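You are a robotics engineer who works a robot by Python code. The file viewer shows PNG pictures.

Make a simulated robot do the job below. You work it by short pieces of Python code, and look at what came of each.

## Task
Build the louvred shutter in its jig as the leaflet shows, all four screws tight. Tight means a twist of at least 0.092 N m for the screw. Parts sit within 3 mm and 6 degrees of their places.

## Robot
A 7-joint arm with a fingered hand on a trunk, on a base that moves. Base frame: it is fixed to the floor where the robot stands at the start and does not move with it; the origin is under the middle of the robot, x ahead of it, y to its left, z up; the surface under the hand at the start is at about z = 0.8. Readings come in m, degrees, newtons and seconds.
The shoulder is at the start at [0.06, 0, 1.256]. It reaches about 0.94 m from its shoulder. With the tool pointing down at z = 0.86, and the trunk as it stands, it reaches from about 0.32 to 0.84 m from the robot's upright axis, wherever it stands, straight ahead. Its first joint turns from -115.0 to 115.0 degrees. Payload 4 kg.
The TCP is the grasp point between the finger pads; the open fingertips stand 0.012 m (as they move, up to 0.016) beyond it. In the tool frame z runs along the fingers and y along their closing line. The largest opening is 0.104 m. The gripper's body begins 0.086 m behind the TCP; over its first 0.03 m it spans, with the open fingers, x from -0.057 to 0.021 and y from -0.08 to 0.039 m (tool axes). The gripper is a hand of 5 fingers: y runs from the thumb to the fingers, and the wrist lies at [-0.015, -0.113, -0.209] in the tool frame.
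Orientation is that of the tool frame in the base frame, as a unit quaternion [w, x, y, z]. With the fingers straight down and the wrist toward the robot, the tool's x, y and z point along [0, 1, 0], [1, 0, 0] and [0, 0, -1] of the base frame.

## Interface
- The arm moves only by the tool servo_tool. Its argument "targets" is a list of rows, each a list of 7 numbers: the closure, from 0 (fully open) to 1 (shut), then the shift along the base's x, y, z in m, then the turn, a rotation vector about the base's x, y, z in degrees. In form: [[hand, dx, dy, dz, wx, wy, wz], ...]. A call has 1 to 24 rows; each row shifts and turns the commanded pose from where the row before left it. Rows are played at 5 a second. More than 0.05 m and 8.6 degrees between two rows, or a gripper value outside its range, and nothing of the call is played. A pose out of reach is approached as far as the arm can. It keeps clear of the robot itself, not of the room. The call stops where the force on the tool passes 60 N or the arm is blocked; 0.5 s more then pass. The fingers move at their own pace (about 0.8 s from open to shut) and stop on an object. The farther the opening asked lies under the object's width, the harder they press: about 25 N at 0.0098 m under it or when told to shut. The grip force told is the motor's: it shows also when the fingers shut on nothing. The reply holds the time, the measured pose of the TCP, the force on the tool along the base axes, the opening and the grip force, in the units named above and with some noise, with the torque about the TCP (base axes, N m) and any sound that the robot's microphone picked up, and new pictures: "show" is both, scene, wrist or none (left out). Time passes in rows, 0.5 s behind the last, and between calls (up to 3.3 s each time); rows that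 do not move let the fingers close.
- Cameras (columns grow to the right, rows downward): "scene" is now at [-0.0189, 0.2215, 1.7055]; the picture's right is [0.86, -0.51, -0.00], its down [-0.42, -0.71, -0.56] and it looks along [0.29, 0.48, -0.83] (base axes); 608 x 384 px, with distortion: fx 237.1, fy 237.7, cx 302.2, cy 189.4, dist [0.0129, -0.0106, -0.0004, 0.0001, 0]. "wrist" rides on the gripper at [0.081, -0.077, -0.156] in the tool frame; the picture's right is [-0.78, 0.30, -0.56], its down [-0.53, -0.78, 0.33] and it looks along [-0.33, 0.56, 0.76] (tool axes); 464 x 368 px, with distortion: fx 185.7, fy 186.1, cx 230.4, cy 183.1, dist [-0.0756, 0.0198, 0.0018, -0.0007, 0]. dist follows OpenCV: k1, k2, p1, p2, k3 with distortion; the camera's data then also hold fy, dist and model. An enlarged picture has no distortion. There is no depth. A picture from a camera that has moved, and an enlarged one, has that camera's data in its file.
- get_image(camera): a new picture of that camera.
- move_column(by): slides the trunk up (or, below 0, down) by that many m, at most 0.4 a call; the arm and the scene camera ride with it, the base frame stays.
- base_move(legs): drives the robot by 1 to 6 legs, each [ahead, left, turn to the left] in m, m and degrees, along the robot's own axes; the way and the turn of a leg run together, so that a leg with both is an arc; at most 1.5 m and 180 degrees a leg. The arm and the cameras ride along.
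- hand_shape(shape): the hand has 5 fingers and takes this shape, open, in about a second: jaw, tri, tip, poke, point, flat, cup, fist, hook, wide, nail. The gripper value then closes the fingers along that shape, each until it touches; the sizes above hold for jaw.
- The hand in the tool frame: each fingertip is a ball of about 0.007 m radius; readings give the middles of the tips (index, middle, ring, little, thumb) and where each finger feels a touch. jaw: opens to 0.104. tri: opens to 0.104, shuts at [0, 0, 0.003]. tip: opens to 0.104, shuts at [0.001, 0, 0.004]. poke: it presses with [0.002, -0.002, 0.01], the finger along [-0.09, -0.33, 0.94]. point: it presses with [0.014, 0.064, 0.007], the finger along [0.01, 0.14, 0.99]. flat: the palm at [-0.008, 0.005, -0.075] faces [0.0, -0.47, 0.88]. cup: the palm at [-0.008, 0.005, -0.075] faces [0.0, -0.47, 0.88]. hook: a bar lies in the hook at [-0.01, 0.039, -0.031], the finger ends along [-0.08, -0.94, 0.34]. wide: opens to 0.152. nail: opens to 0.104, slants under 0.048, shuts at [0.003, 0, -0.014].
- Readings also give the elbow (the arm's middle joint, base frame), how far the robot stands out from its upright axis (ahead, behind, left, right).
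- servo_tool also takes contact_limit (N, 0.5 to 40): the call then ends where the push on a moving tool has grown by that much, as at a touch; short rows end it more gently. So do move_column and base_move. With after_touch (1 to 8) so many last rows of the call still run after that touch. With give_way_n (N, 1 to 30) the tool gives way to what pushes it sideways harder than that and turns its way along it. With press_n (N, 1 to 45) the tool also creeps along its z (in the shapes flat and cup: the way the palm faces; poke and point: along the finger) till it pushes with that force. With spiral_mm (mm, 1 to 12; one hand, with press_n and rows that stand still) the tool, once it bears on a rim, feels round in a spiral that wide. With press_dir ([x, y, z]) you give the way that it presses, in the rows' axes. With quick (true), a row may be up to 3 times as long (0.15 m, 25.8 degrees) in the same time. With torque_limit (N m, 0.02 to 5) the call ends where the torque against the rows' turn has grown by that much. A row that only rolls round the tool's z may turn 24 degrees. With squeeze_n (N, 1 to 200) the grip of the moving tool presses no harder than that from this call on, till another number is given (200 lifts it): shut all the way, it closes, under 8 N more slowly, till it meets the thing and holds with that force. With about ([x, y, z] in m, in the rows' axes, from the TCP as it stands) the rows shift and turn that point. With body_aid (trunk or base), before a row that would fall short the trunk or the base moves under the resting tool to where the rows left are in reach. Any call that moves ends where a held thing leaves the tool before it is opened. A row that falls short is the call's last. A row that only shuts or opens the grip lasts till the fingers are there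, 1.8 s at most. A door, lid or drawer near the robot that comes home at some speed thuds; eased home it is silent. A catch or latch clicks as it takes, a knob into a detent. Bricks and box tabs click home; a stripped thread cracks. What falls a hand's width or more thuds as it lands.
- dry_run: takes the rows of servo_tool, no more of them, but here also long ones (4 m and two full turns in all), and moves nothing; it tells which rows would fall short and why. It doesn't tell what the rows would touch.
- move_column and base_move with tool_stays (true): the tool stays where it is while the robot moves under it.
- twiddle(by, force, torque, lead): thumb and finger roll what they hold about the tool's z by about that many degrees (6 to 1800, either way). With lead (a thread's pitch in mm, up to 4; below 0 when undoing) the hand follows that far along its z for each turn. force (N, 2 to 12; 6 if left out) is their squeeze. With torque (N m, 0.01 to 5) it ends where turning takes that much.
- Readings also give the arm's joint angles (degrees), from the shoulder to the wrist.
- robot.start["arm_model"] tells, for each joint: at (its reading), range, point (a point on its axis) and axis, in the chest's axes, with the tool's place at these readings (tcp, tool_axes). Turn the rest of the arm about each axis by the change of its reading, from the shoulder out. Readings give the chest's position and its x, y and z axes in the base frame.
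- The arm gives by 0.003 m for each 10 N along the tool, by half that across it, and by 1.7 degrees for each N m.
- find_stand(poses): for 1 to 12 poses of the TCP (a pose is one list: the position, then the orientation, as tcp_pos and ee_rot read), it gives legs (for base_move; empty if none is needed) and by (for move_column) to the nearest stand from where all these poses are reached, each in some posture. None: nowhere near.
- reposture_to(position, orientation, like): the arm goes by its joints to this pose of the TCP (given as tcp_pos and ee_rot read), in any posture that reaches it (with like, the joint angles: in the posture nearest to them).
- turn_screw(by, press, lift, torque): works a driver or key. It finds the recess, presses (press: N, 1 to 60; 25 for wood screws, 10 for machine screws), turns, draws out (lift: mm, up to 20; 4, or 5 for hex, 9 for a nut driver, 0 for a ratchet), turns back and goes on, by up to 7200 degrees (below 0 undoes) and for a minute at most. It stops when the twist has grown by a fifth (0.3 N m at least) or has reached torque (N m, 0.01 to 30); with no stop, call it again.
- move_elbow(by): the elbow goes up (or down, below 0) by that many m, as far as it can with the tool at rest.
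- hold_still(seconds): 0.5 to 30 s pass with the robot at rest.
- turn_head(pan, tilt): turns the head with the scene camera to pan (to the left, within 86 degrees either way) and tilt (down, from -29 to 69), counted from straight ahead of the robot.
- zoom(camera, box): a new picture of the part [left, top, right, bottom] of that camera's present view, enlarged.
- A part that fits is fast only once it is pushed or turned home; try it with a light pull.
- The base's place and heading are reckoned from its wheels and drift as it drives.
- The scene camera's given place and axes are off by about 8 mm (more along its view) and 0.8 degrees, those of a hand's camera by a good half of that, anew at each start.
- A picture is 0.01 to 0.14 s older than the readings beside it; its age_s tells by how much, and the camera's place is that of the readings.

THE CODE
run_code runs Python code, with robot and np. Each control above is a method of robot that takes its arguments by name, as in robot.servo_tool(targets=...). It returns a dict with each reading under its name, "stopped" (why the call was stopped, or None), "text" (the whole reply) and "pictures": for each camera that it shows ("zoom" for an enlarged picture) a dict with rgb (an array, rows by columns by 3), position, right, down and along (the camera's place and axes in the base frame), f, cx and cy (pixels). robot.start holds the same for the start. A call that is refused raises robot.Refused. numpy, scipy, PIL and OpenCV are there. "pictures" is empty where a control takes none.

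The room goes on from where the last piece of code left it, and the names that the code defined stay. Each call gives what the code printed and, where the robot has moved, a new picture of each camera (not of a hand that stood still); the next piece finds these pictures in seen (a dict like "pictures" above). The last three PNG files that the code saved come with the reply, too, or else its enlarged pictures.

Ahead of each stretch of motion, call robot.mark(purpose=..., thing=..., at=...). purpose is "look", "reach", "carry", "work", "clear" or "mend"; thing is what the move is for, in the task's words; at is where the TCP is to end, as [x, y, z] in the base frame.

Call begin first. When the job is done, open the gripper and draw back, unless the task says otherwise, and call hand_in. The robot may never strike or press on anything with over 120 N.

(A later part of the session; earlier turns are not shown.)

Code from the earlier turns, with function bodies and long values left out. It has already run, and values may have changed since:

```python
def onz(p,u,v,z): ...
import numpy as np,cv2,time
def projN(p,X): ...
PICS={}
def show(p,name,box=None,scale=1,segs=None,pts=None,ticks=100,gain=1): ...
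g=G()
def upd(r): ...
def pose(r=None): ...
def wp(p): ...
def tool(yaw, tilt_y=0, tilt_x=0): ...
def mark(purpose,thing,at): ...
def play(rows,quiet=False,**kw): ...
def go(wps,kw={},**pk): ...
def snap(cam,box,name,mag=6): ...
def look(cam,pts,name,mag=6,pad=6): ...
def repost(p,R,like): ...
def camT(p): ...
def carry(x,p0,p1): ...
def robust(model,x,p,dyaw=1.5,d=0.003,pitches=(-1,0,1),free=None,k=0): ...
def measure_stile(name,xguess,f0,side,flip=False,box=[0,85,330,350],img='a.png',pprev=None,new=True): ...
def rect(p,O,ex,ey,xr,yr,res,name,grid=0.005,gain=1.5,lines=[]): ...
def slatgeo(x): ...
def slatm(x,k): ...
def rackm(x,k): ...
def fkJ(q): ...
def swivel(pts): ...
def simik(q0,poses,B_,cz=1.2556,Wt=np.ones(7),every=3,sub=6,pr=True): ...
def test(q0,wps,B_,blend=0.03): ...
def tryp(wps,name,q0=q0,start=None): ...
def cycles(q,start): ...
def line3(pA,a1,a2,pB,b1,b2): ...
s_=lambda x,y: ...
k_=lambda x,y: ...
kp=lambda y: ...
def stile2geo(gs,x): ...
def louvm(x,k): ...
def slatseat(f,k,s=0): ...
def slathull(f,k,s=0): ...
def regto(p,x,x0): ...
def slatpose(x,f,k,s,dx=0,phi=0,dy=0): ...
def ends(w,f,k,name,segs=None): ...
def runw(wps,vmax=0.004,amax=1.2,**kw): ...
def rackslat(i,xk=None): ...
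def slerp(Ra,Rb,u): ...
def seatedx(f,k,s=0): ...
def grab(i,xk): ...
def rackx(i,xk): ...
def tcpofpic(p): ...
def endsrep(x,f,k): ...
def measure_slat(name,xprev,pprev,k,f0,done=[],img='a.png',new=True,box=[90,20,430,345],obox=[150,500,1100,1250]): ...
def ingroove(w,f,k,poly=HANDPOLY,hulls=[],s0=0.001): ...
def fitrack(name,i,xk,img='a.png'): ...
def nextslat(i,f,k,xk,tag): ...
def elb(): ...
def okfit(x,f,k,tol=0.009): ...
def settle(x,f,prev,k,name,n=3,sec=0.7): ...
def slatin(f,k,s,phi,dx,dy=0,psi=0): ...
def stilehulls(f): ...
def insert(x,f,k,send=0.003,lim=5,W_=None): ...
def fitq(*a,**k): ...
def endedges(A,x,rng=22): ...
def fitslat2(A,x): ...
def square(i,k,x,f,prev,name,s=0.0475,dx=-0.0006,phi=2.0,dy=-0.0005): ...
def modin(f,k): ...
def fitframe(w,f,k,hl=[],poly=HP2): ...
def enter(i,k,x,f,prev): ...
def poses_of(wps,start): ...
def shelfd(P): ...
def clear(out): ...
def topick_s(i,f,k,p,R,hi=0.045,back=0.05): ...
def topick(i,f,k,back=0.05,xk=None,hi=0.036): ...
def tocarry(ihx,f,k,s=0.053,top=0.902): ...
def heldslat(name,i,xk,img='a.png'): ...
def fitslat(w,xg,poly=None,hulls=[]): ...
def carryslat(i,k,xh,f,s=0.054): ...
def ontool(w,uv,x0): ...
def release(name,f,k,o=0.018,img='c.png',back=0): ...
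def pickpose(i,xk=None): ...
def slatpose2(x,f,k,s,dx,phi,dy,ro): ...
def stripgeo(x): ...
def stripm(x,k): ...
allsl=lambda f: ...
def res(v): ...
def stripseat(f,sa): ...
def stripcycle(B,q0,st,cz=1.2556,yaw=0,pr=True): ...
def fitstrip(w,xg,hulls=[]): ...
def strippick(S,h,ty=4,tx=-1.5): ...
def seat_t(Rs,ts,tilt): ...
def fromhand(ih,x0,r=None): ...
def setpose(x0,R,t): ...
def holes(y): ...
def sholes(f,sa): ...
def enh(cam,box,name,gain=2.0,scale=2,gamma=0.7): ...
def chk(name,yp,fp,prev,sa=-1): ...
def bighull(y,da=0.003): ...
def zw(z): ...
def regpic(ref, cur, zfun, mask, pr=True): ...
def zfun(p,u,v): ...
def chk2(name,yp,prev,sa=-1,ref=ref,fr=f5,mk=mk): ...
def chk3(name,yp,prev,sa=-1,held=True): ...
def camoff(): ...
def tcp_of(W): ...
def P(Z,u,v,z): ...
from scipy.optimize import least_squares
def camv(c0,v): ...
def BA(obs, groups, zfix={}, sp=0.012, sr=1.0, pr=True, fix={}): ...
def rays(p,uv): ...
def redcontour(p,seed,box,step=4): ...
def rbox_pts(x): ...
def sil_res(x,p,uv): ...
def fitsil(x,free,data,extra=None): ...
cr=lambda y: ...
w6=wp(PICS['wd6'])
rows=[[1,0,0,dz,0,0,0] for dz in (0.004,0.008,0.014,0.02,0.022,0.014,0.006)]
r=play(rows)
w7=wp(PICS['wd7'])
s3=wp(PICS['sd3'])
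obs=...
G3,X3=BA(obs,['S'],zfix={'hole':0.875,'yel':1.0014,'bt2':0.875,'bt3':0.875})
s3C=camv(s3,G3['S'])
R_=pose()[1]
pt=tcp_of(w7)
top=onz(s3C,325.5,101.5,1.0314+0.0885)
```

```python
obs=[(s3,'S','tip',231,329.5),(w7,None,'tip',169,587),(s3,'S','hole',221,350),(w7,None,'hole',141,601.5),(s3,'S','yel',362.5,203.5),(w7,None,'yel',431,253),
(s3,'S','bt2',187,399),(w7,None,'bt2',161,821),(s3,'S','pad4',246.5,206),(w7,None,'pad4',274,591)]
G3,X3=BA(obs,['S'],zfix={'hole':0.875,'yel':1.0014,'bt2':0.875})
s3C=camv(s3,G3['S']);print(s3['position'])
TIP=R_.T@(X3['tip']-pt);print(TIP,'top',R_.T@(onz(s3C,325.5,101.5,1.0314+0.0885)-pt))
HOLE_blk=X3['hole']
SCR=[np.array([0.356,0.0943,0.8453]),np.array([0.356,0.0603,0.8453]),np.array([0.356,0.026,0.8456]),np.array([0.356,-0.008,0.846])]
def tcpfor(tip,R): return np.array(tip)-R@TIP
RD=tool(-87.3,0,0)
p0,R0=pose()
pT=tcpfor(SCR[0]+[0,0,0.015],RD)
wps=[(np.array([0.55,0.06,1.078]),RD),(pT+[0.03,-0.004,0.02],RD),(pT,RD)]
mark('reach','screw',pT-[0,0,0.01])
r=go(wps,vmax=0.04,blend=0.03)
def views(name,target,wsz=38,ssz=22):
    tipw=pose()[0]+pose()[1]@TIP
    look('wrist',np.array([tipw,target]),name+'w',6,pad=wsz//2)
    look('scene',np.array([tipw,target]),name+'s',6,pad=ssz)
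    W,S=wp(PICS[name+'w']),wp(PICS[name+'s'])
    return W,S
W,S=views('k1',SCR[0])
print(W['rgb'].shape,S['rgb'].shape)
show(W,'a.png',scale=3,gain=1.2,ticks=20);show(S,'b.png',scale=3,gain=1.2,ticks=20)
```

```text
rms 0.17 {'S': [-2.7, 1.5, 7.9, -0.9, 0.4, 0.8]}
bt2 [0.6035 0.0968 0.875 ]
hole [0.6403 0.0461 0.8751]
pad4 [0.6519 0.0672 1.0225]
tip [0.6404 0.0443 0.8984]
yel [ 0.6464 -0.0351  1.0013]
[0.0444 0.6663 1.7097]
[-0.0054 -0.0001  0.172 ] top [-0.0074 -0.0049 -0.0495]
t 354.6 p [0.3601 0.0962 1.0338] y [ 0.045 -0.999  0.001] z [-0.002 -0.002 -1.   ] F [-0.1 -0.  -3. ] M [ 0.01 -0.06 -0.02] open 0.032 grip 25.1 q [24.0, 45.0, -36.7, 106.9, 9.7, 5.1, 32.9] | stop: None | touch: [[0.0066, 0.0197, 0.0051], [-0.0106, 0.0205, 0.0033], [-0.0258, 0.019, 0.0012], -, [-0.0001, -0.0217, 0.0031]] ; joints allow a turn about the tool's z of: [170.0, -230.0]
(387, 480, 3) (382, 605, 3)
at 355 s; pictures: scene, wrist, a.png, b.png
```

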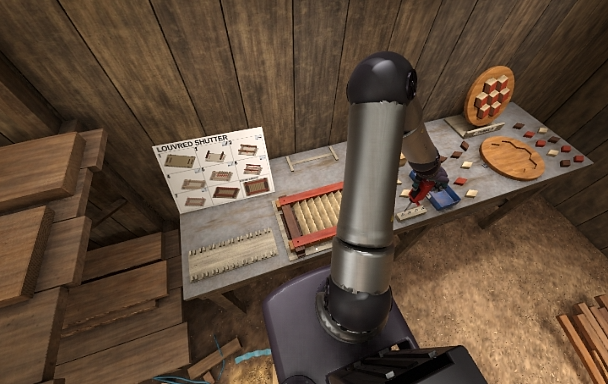

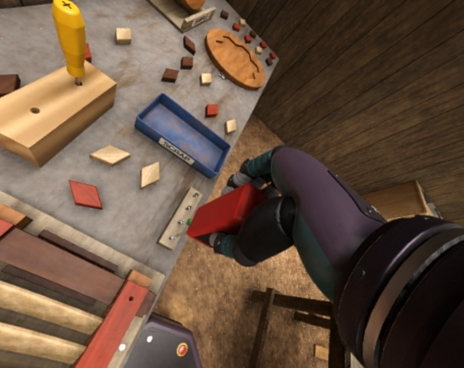

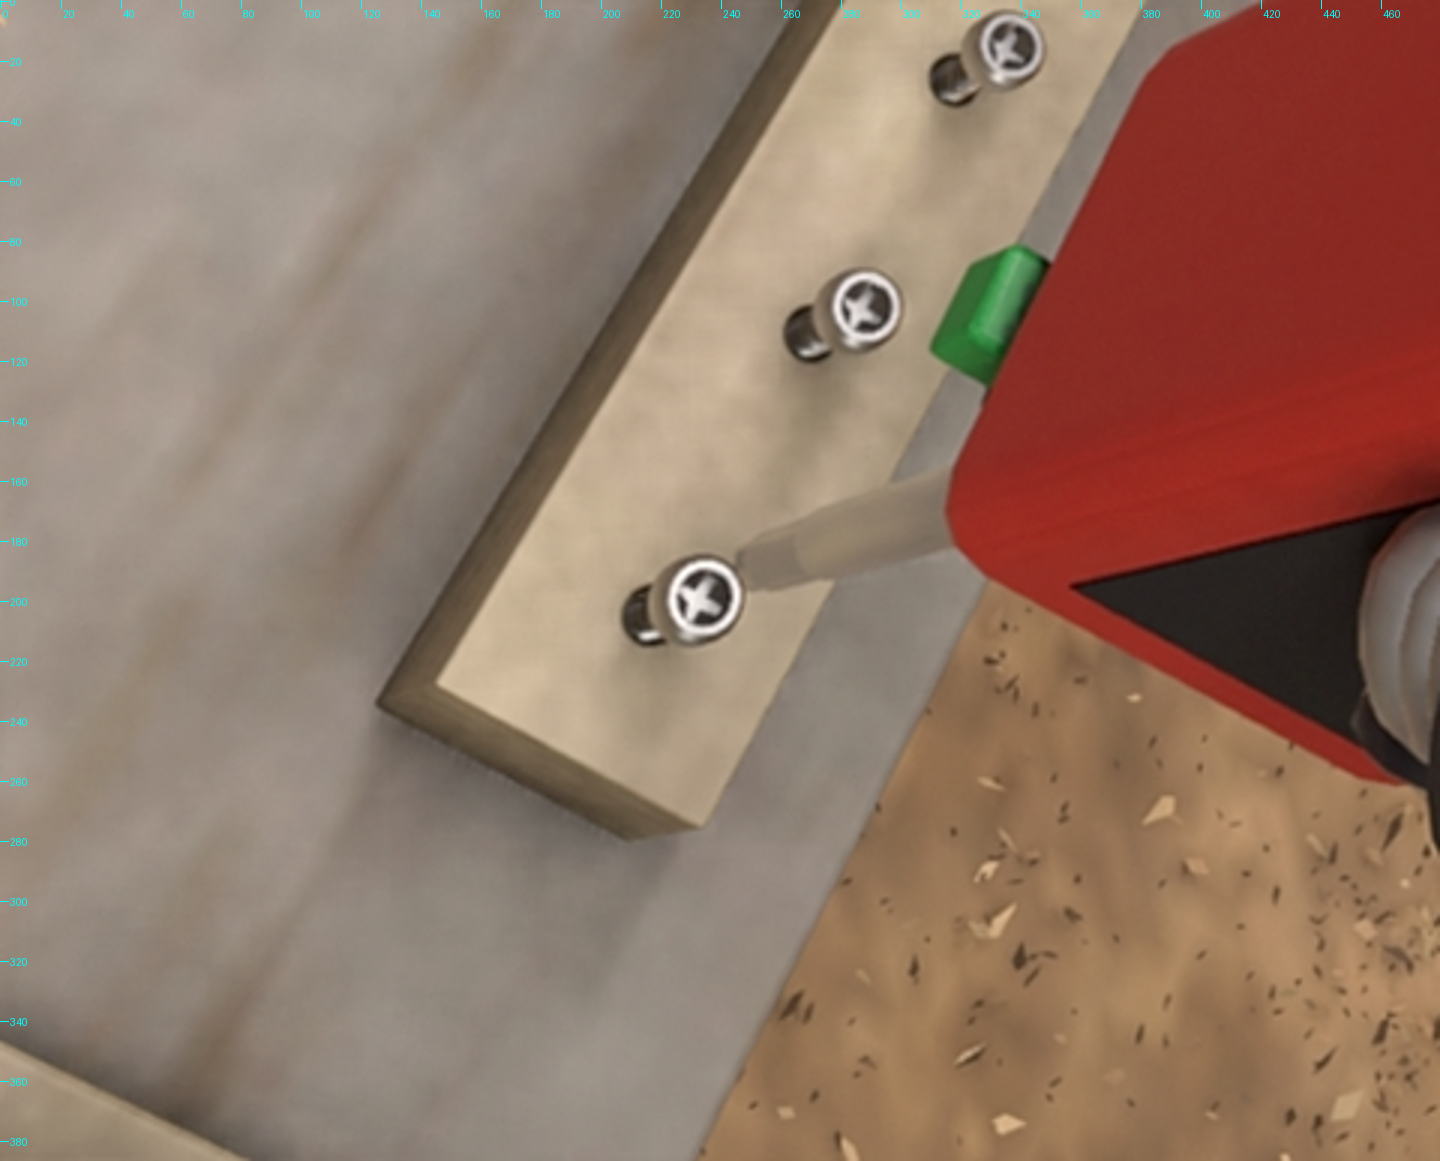

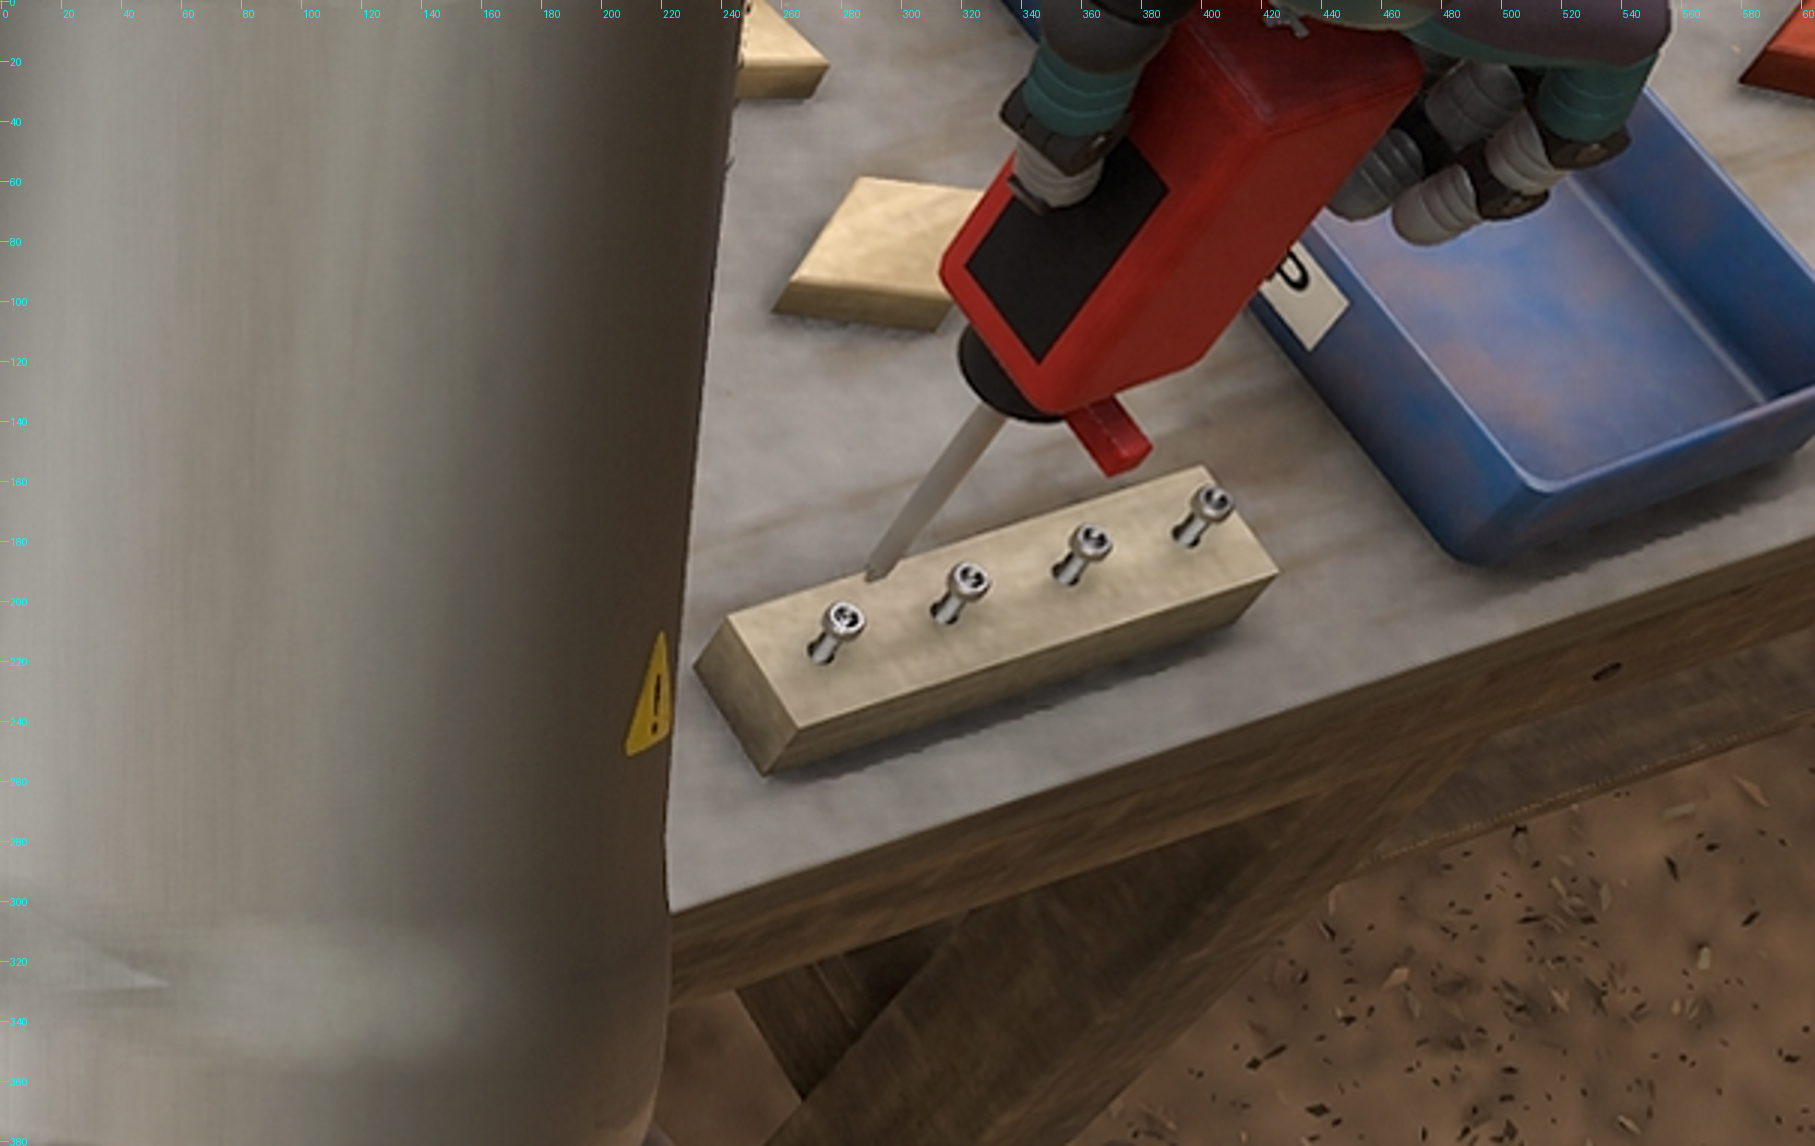

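```python
def diff3(W,S,aw,as_,bw,bs,z=None):
    # vector from point b (target) to point a, target taken on the wrist ray at height z
    B=onz(W,*bw,z)
    def f(d): return np.concatenate([projN(W,(B+d)[None])[0]-projN(W,B[None])[0]-(np.array(aw)-bw),projN(S,(B+d)[None])[0]-projN(S,B[None])[0]-(np.array(as_)-bs)])
    s_=least_squares(f,np.zeros(3),x_scale=1e-3);print('target',B,'d mm',(1000*s_.x).round(1),'res',s_.fun.round(1));return B,s_.x
B,d=diff3(W,S,(247.5,190),(289,193),(235,199),(282,205.5),0.8453)
for u,v in [(289,102),(337,15)]: print(onz(W,u,v,0.8453))
print('pred tip',projN(W,(tcp_of(W)+pose()[1]@TIP)[None]),tcp_of(W)+pose()[1]@TIP)
```

```text
target [0.3544 0.0968 0.8453] d mm [ 1.5 -0.4 14.7] res [ 0.1 -0.  -0.1 -0. ]
[0.3543 0.0627 0.8453]
[0.3542 0.0287 0.8453]
pred tip [[249.9584 191.4288]] [0.3555 0.0969 0.8616]
at 355 s; pictures: none, as the robot has not moved
```

```python
dd=g.Rw.T@np.array([-0.0015,0.0004,-0.0095])
r=play([[1,*(dd*k),0,0,0] for k in (0.5,0.35,0.15)])
mark('work','screw',pose()[0]+[0,0,0.012])
r=robot.turn_screw(by=360,press=6,lift=20);upd(r)
print(r['text']);print(pose())
W,S=views('k2',SCR[0])
show(W,'a.png',scale=2.5,gain=1.2,ticks=20);show(S,'b.png',scale=2.5,gain=1.2,ticks=20)
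```

```text
t 355.8 p [0.3596 0.0978 1.0236] y [ 0.045 -0.999  0.001] z [-0.004 -0.001 -1.   ] F [ 0.1  0.4 -3.7] M [-0.01 -0.02  0.01] open 0.032 grip 25.3 q [24.7, 46.2, -35.9, 107.0, 10.0, 3.8, 33.0] | stop: None | touch: [[0.0062, 0.02, 0.0034], [-0.0112, 0.0198, 0.004], [-0.0262, 0.0206, 0.0013], -, [-0.0001, -0.022, 0.003]] ; joints allow a turn about the tool's z of: [170.0, -230.0]
time: 449.4
tcp_pos: [0.2816, 0.2385, 1.0178]
ee_rot: [0.011, 0.944, -0.329, 0.013]
ft_force: [0.7, 0.0, -3.1]
torque: [0.01, -0.03, 0.01]
opening: 0.0318
grasp_force: 25.2
shape: jaw
fingertips: [[0.0056, 0.0243, 0.004], [-0.0113, 0.0237, 0.0045], [-0.0262, 0.0226, -0.0003], [-0.0432, 0.0197, -0.0125], [0.0026, -0.0255, 0.0025]]
touch: [[0.0057, 0.0211, 0.0039], [-0.0109, 0.0196, 0.0041], [-0.0263, 0.0182, -0.0006], -, [0.0023, -0.0221, 0.0025]]
joint angles: [9.1, 72.1, -63.0, 84.4, 26.2, 57.2, 89.9]
elbow: [0.1752, 0.6186, 1.367]
trunk travel left (down, up): [-0.838, 0.152]
robot x, y, heading: [-0.2063, 0.5029, 25.0]
stands out: [0.487, 0.276, 0.276, 0.48]
chest position: [-0.2009, 0.504, 1.258]
chest axes: [[0.9069, 0.4213, -0.0018], [-0.4213, 0.9069, 0.0006], [0.0019, 0.0002, 1.0]]
head pan, tilt: [-20.0, 54.9]
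turned: 0.0
stopped: the bit has found no recess
(array([0.3557, 0.0984, 1.0178]), array([[ 0.4504, -0.8928,  0.0034],
       [-0.8923, -0.4502, -0.0339],
       [ 0.0318,  0.0122, -0.9994]]))
at 450 s; pictures: scene, wrist, a.png, b.png
```

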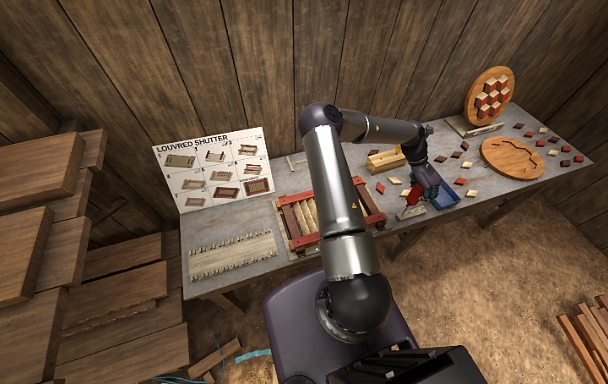

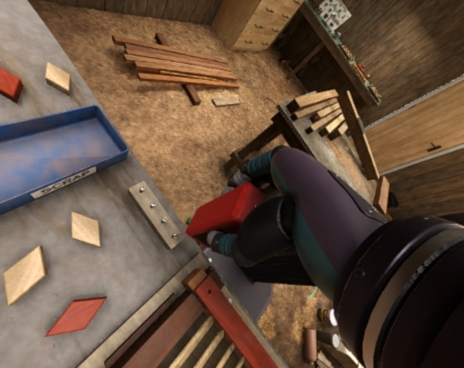

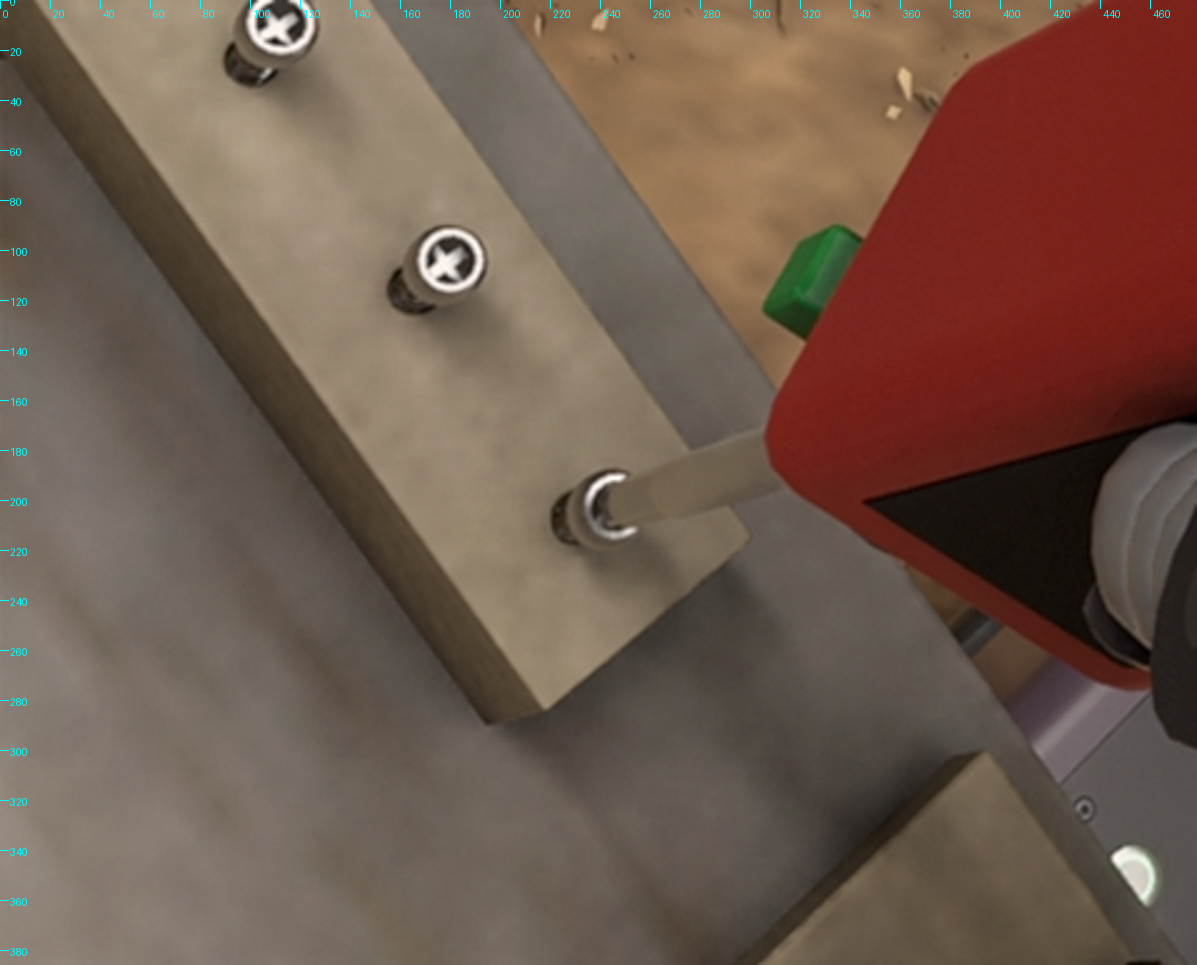

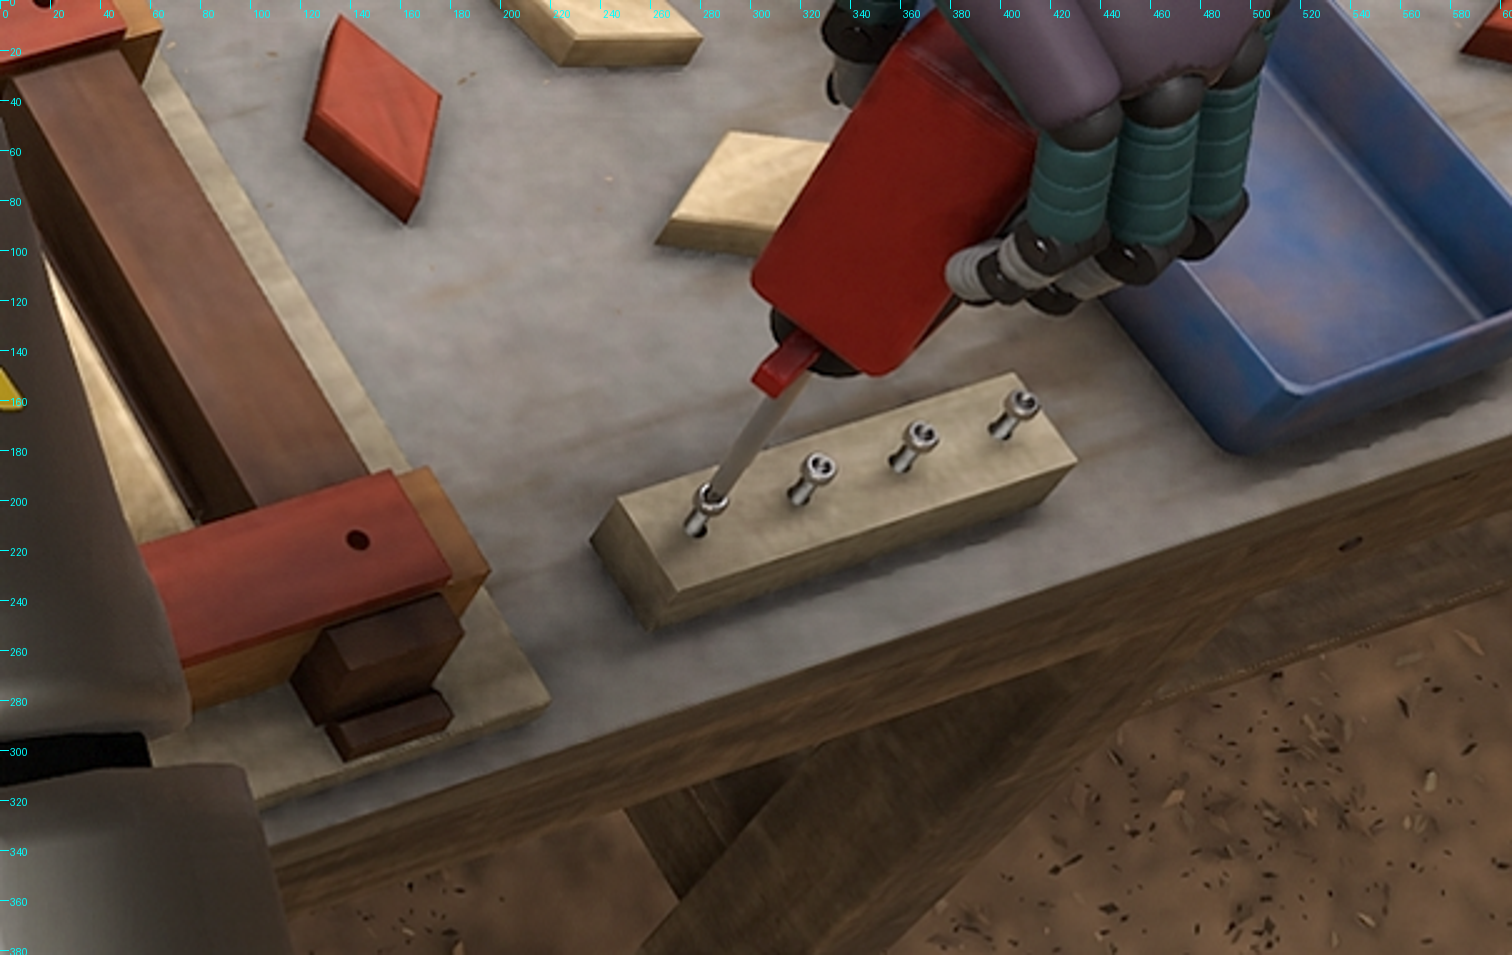

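```python
show(W,'a.png',box=[200,150,330,250],scale=9,gain=1.3,ticks=10);show(S,'b.png',box=[255,135,335,225],scale=11,gain=1.3,ticks=10)
print(W['cx'],W['cy'],wp(PICS['k1w'])['cx'],wp(PICS['k1w'])['cy'])
print(onz(W,180,103.5,0.8453),onz(W,246,201.5,0.8453))
print(tcp_of(W),tcp_of(W)+pose()[1]@TIP)
```

```text
578.0855817405827 -116.81629244757839 580.7766204780061 -129.521993862178
[0.3555 0.0644 0.8453] [0.3566 0.0991 0.8453]
[0.3565 0.1003 1.0181] [0.3548 0.0993 0.846 ]
at 450 s; pictures: a.png, b.png
```

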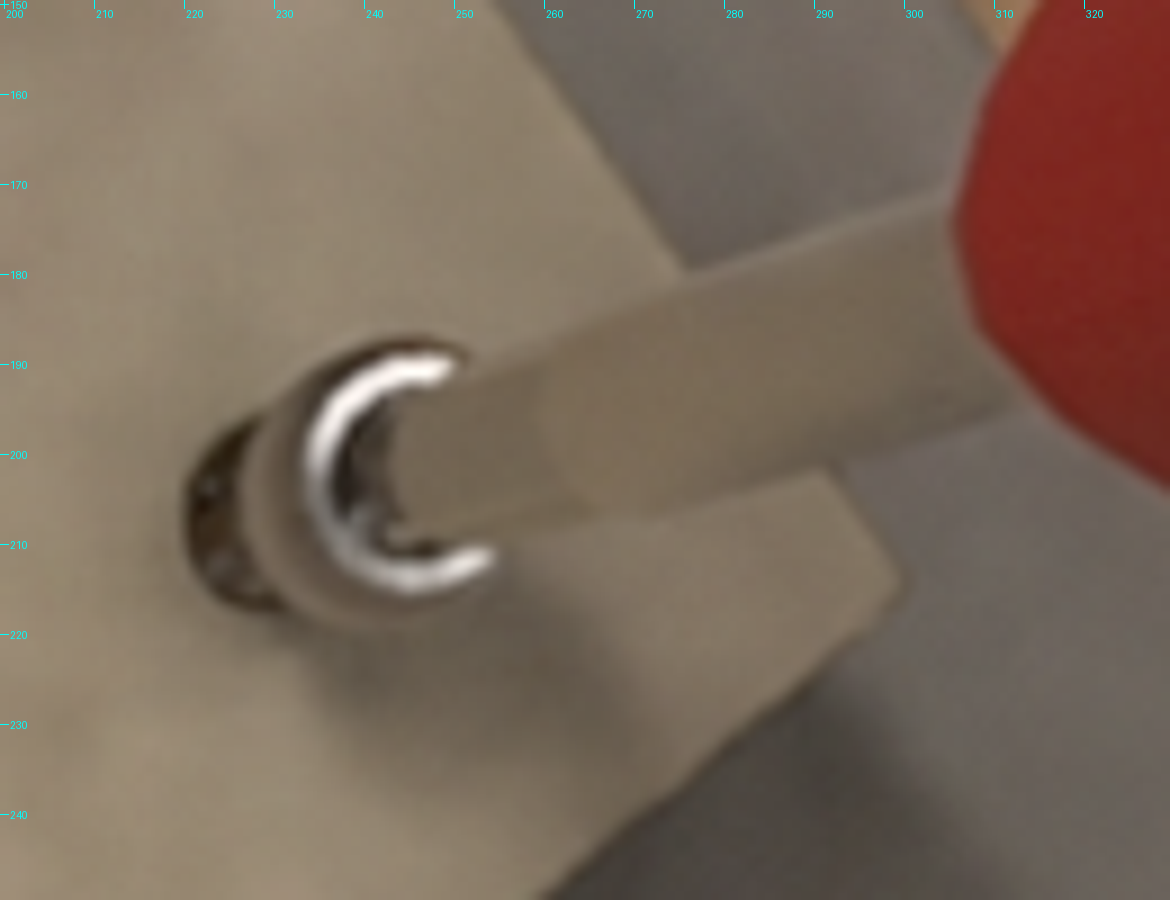

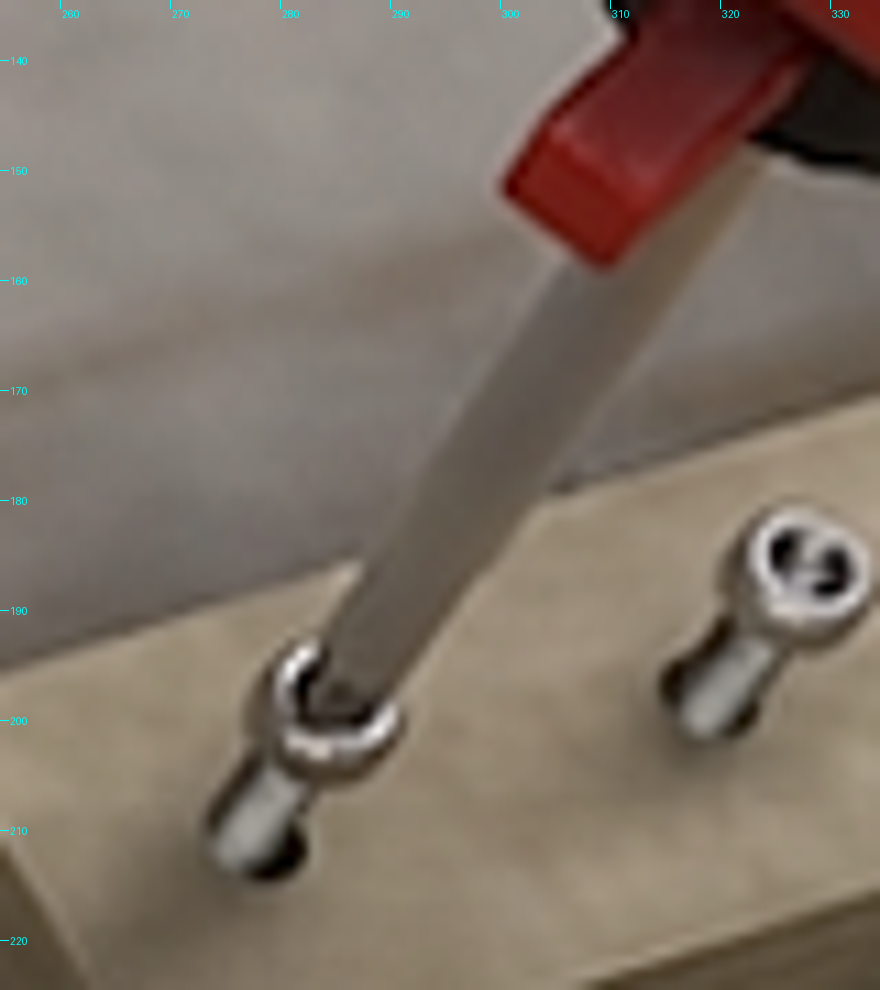

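```python
def axis2(W,lw,S,ls):
    n1=np.cross(*rays(W,np.array(lw,float)));n2=np.cross(*rays(S,np.array(ls,float)))
    d=np.cross(n1,n2);d/=np.linalg.norm(d);return d*np.sign(-d[2]),np.degrees(np.arccos(abs(n1@n2)/np.linalg.norm(n1)/np.linalg.norm(n2)))
def shaftline(p,a,b,half=20,n=12,pr=False):
    # centre line from both edges
    a,b=np.array(a,float),np.array(b,float);t=(b-a)/np.linalg.norm(b-a);nn=np.array([-t[1],t[0]])
    im=p['rgb'].astype(np.float32);out=[]
    from scipy.ndimage import map_coordinates,gaussian_filter1d
    ss=np.arange(-half,half,0.2)
    for u in np.linspace(0,1,n):
        c=a+(b-a)*u;pr_=0
        for k in(-1,0,1):
            P_=c+k*t+ss[:,None]*nn
            pr_=pr_+np.stack([map_coordinates(im[...,ch],[P_[:,1],P_[:,0]],order=1) for ch in range(3)],1)
        gr=np.linalg.norm(gaussian_filter1d(pr_,4,axis=0,order=1),axis=1)
        l=ss[ss<-half*0.3][gr[ss<-half*0.3].argmax()];r_=ss[ss>half*0.3][gr[ss>half*0.3].argmax()]
        out.append((u,l,r_))
    return np.array(out)
print(shaftline(W,(270,194),(303,184),18).round(1).T)
print(shaftline(S,(291,189),(310,162),9).round(1).T)
d,ang=axis2(W,[(247,200.5),(309,182.7)],S,[(286.5,195.5),(316,153.5)]);print(d,ang,pose()[1].T@d)
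```

```text
[[  0.    0.1   0.2   0.3   0.4   0.5   0.5   0.6   0.7   0.8   0.9   1. ]
 [-10.  -10.  -10.6 -12.6 -12.  -12.  -12.2 -12.2 -12.6 -12.8 -12.8 -12.8]
 [ 13.4  13.2  13.2  13.4  13.4  13.4  14.8  13.6  14.   13.8  13.8  13.8]]
[[ 0.   0.1  0.2  0.3  0.4  0.5  0.5  0.6  0.7  0.8  0.9  1. ]
 [-4.2 -4.  -3.8 -4.6 -5.  -5.  -5.2 -5.2 -5.2 -5.2 -5.4 -5.4]
 [ 4.4  4.4  4.6  5.   5.   5.8  7.6  4.   3.8  4.2  4.4  4.6]]
[ 0.0327 -0.0635 -0.9974] 38.033931220489436 [ 0.0397 -0.0128  0.9991]
at 450 s; pictures: none, as the robot has not moved
```

```python
AX=np.array([0.006,0.005,1.0]);AX/=np.linalg.norm(AX)
def upright(R):
    d=R@AX;c=np.cross(d,[0,0,-1.]);return np.degrees(c)
p0,R0=pose();wv=upright(R0);print(wv)
mark('mend','screw',p0-[0,0,0.003])
ab=g.Rw.T@(R0@TIP)
r=robot.servo_tool(targets=[[1,0,0,0,*(g.Rw.T@wv/3)]]*3,about=[float(v) for v in ab]);upd(r)
print(pose(),pose()[0]+pose()[1]@TIP,r['ft_force'])
W,S=views('k3',SCR[0])
show(W,'a.png',box=[200,150,330,250],scale=8,gain=1.3,ticks=10);show(S,'b.png',box=[255,135,335,225],scale=10,gain=1.3,ticks=10)
```

```text
[2.3773 0.0945 0.    ]
(array([0.3557, 0.0911, 1.0172]), array([[ 0.4487, -0.8936,  0.007 ],
       [-0.8937, -0.4487,  0.0044],
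       [-0.0008, -0.0082, -1.    ]])) [0.3546 0.0967 0.8452] [-0.4, 0.2, -3.1]
at 450 s; pictures: scene, wrist, a.png, b.png
```

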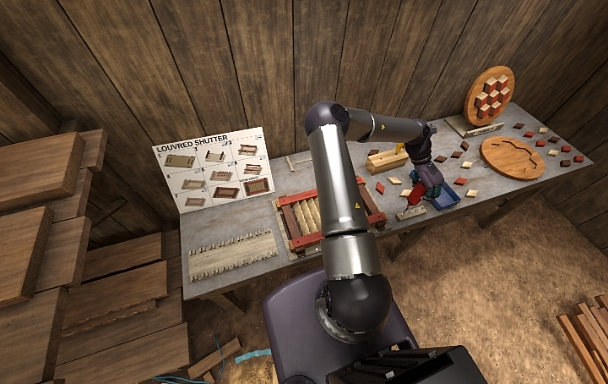

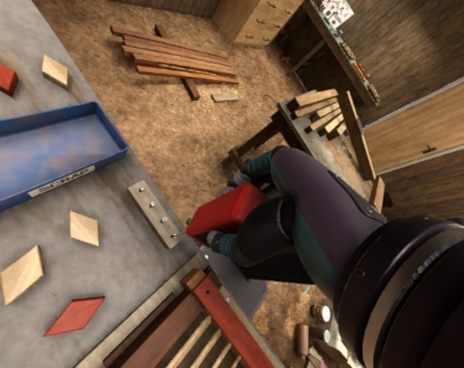

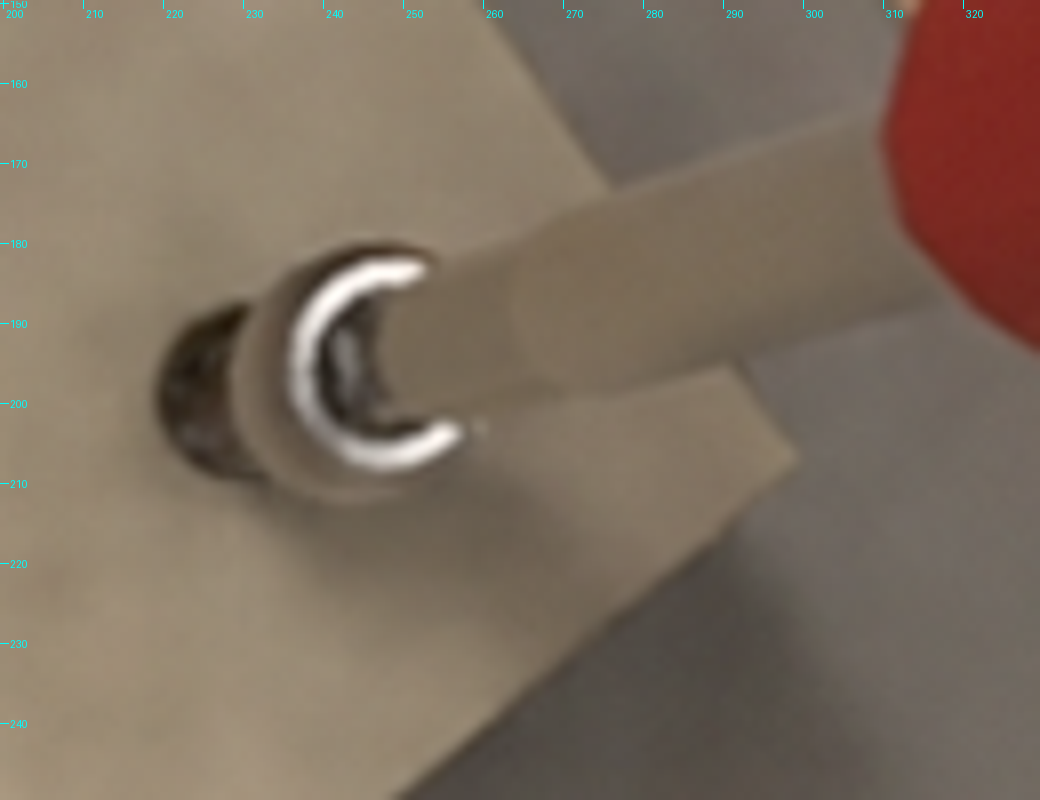

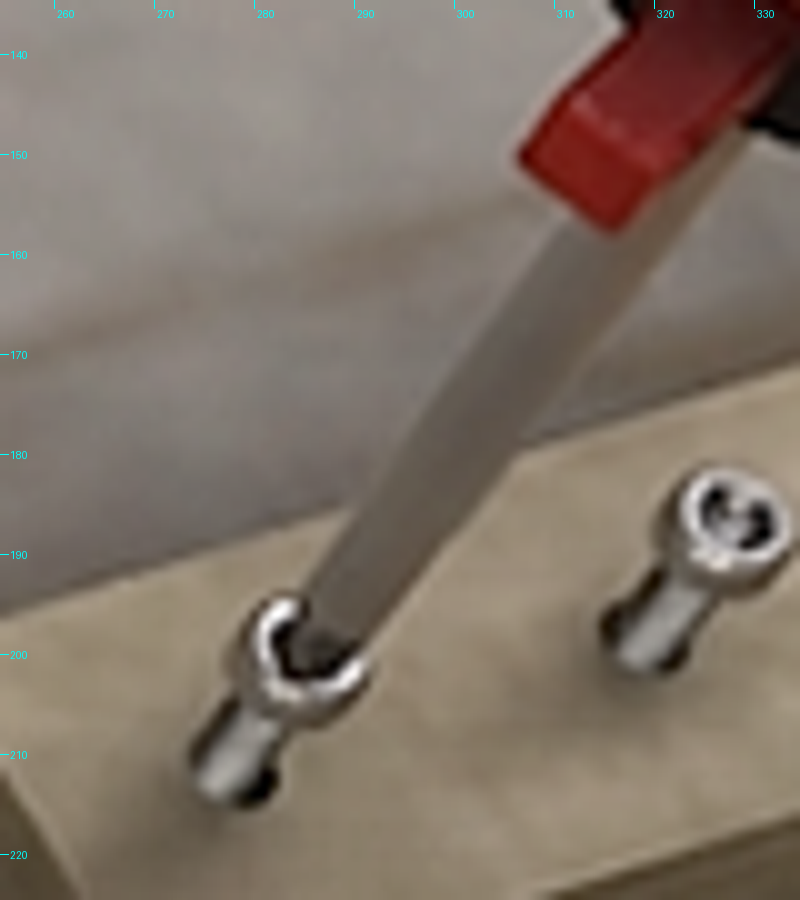

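```python
z0=pose()[0][2]
r=play([[1,0,0,0,0,0,0]]*6,press_n=5)
print(z0,pose()[0],r.get('mean force'))
W,S=views('k4',SCR[0])
print(tcp_of(W))
show(W,'a.png',box=[200,150,330,250],scale=8,gain=1.3,ticks=10);show(S,'b.png',box=[255,135,335,225],scale=10,gain=1.3,ticks=10)
```

```text
t 451.8 p [0.3551 0.092  1.0166] y [-0.894 -0.449 -0.008] z [ 0.007  0.004 -1.   ] F [-0.1 -1.   2.4] M [-0.02 -0.    0.03] open 0.0318 grip 25.2 q [11.6, 72.0, -62.1, 82.1, 26.0, 59.1, 88.3] | stop: None | mean force: [0.2, -0.09, 1.12] ; touch: [[0.006, 0.0212, 0.0034], [-0.0109, 0.0205, 0.0043], [-0.0262, 0.0181, -0.0001], -, [0.0024, -0.0225, 0.0027]] ; joints allow a turn about the tool's z of: [100.0, -290.0]
1.0172 [0.3551 0.092  1.0166] [0.2, -0.09, 1.12]
[0.355  0.0947 1.0159]
at 453 s; pictures: scene, wrist, a.png, b.png
```

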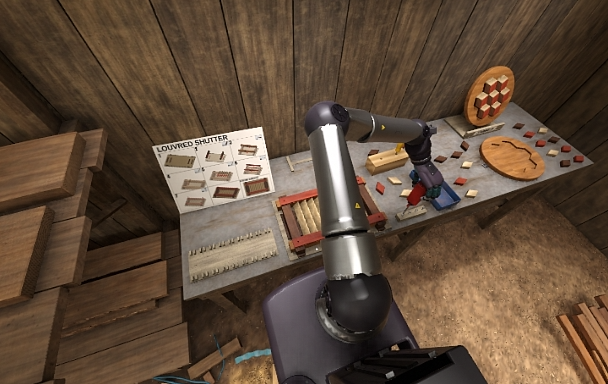

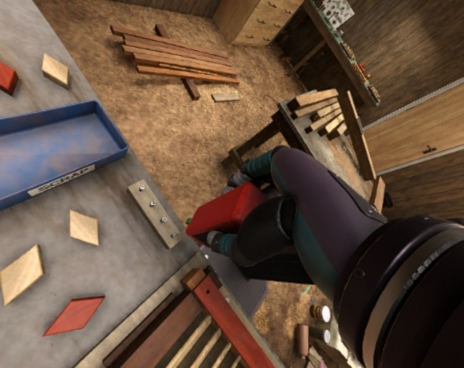

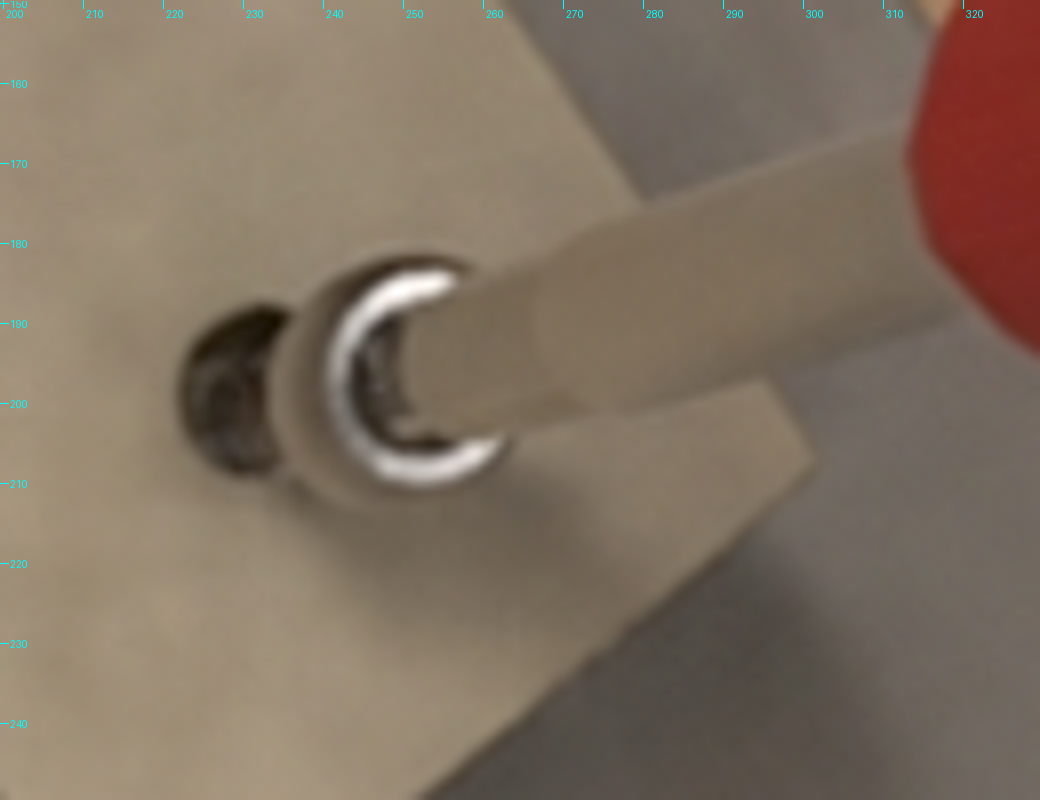

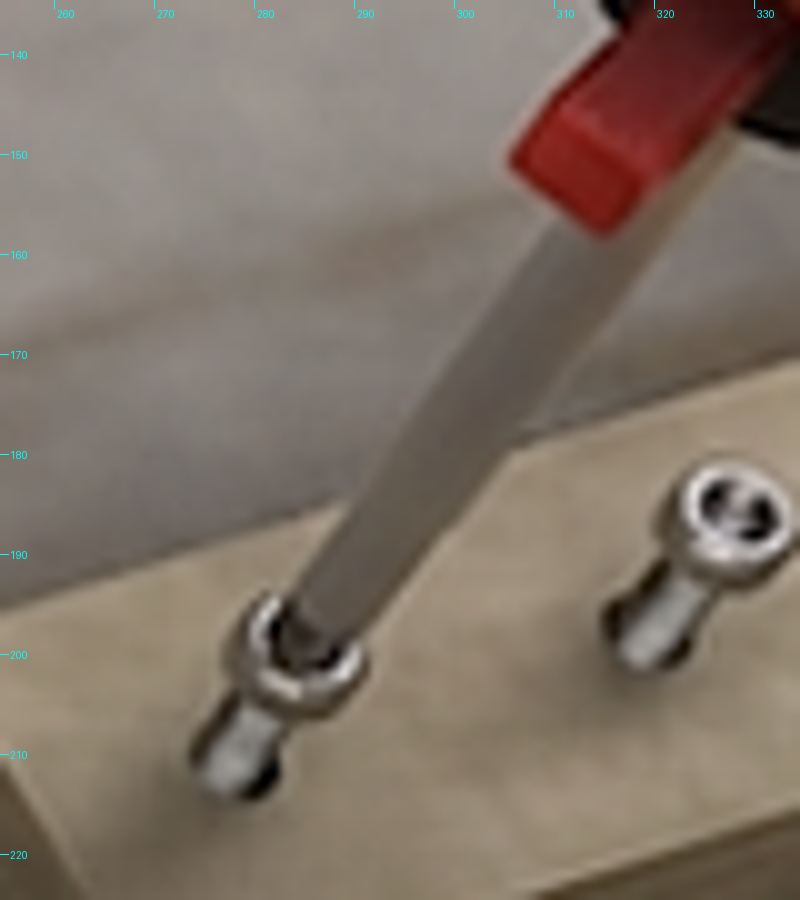

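```python
r=play([[1,0,0,dz,0,0,0] for dz in (0.002,0.003,0.004)])
W,S=views('k5',SCR[0])
show(W,'a.png',box=[200,150,330,250],scale=8,gain=1.3,ticks=10);show(S,'b.png',box=[255,135,335,225],scale=10,gain=1.3,ticks=10)
```

```text
t 457.5 p [0.3541 0.0922 1.0233] y [-0.894 -0.449 -0.009] z [ 0.007  0.007 -1.   ] F [ 0.2  0.1 -3.3] M [ 0.01  0.05 -0.01] open 0.0318 grip 24.3 q [11.5, 71.2, -62.5, 82.3, 25.6, 59.6, 87.9] | stop: None | touch: [[0.0052, 0.0216, 0.0041], [-0.0108, 0.019, 0.0038], [-0.0259, 0.0182, 0.0003], -, [0.0009, -0.0226, 0.0029]] ; joints allow a turn about the tool's z of: [100.0, -290.0]
at 458 s; pictures: scene, wrist, a.png, b.png
```

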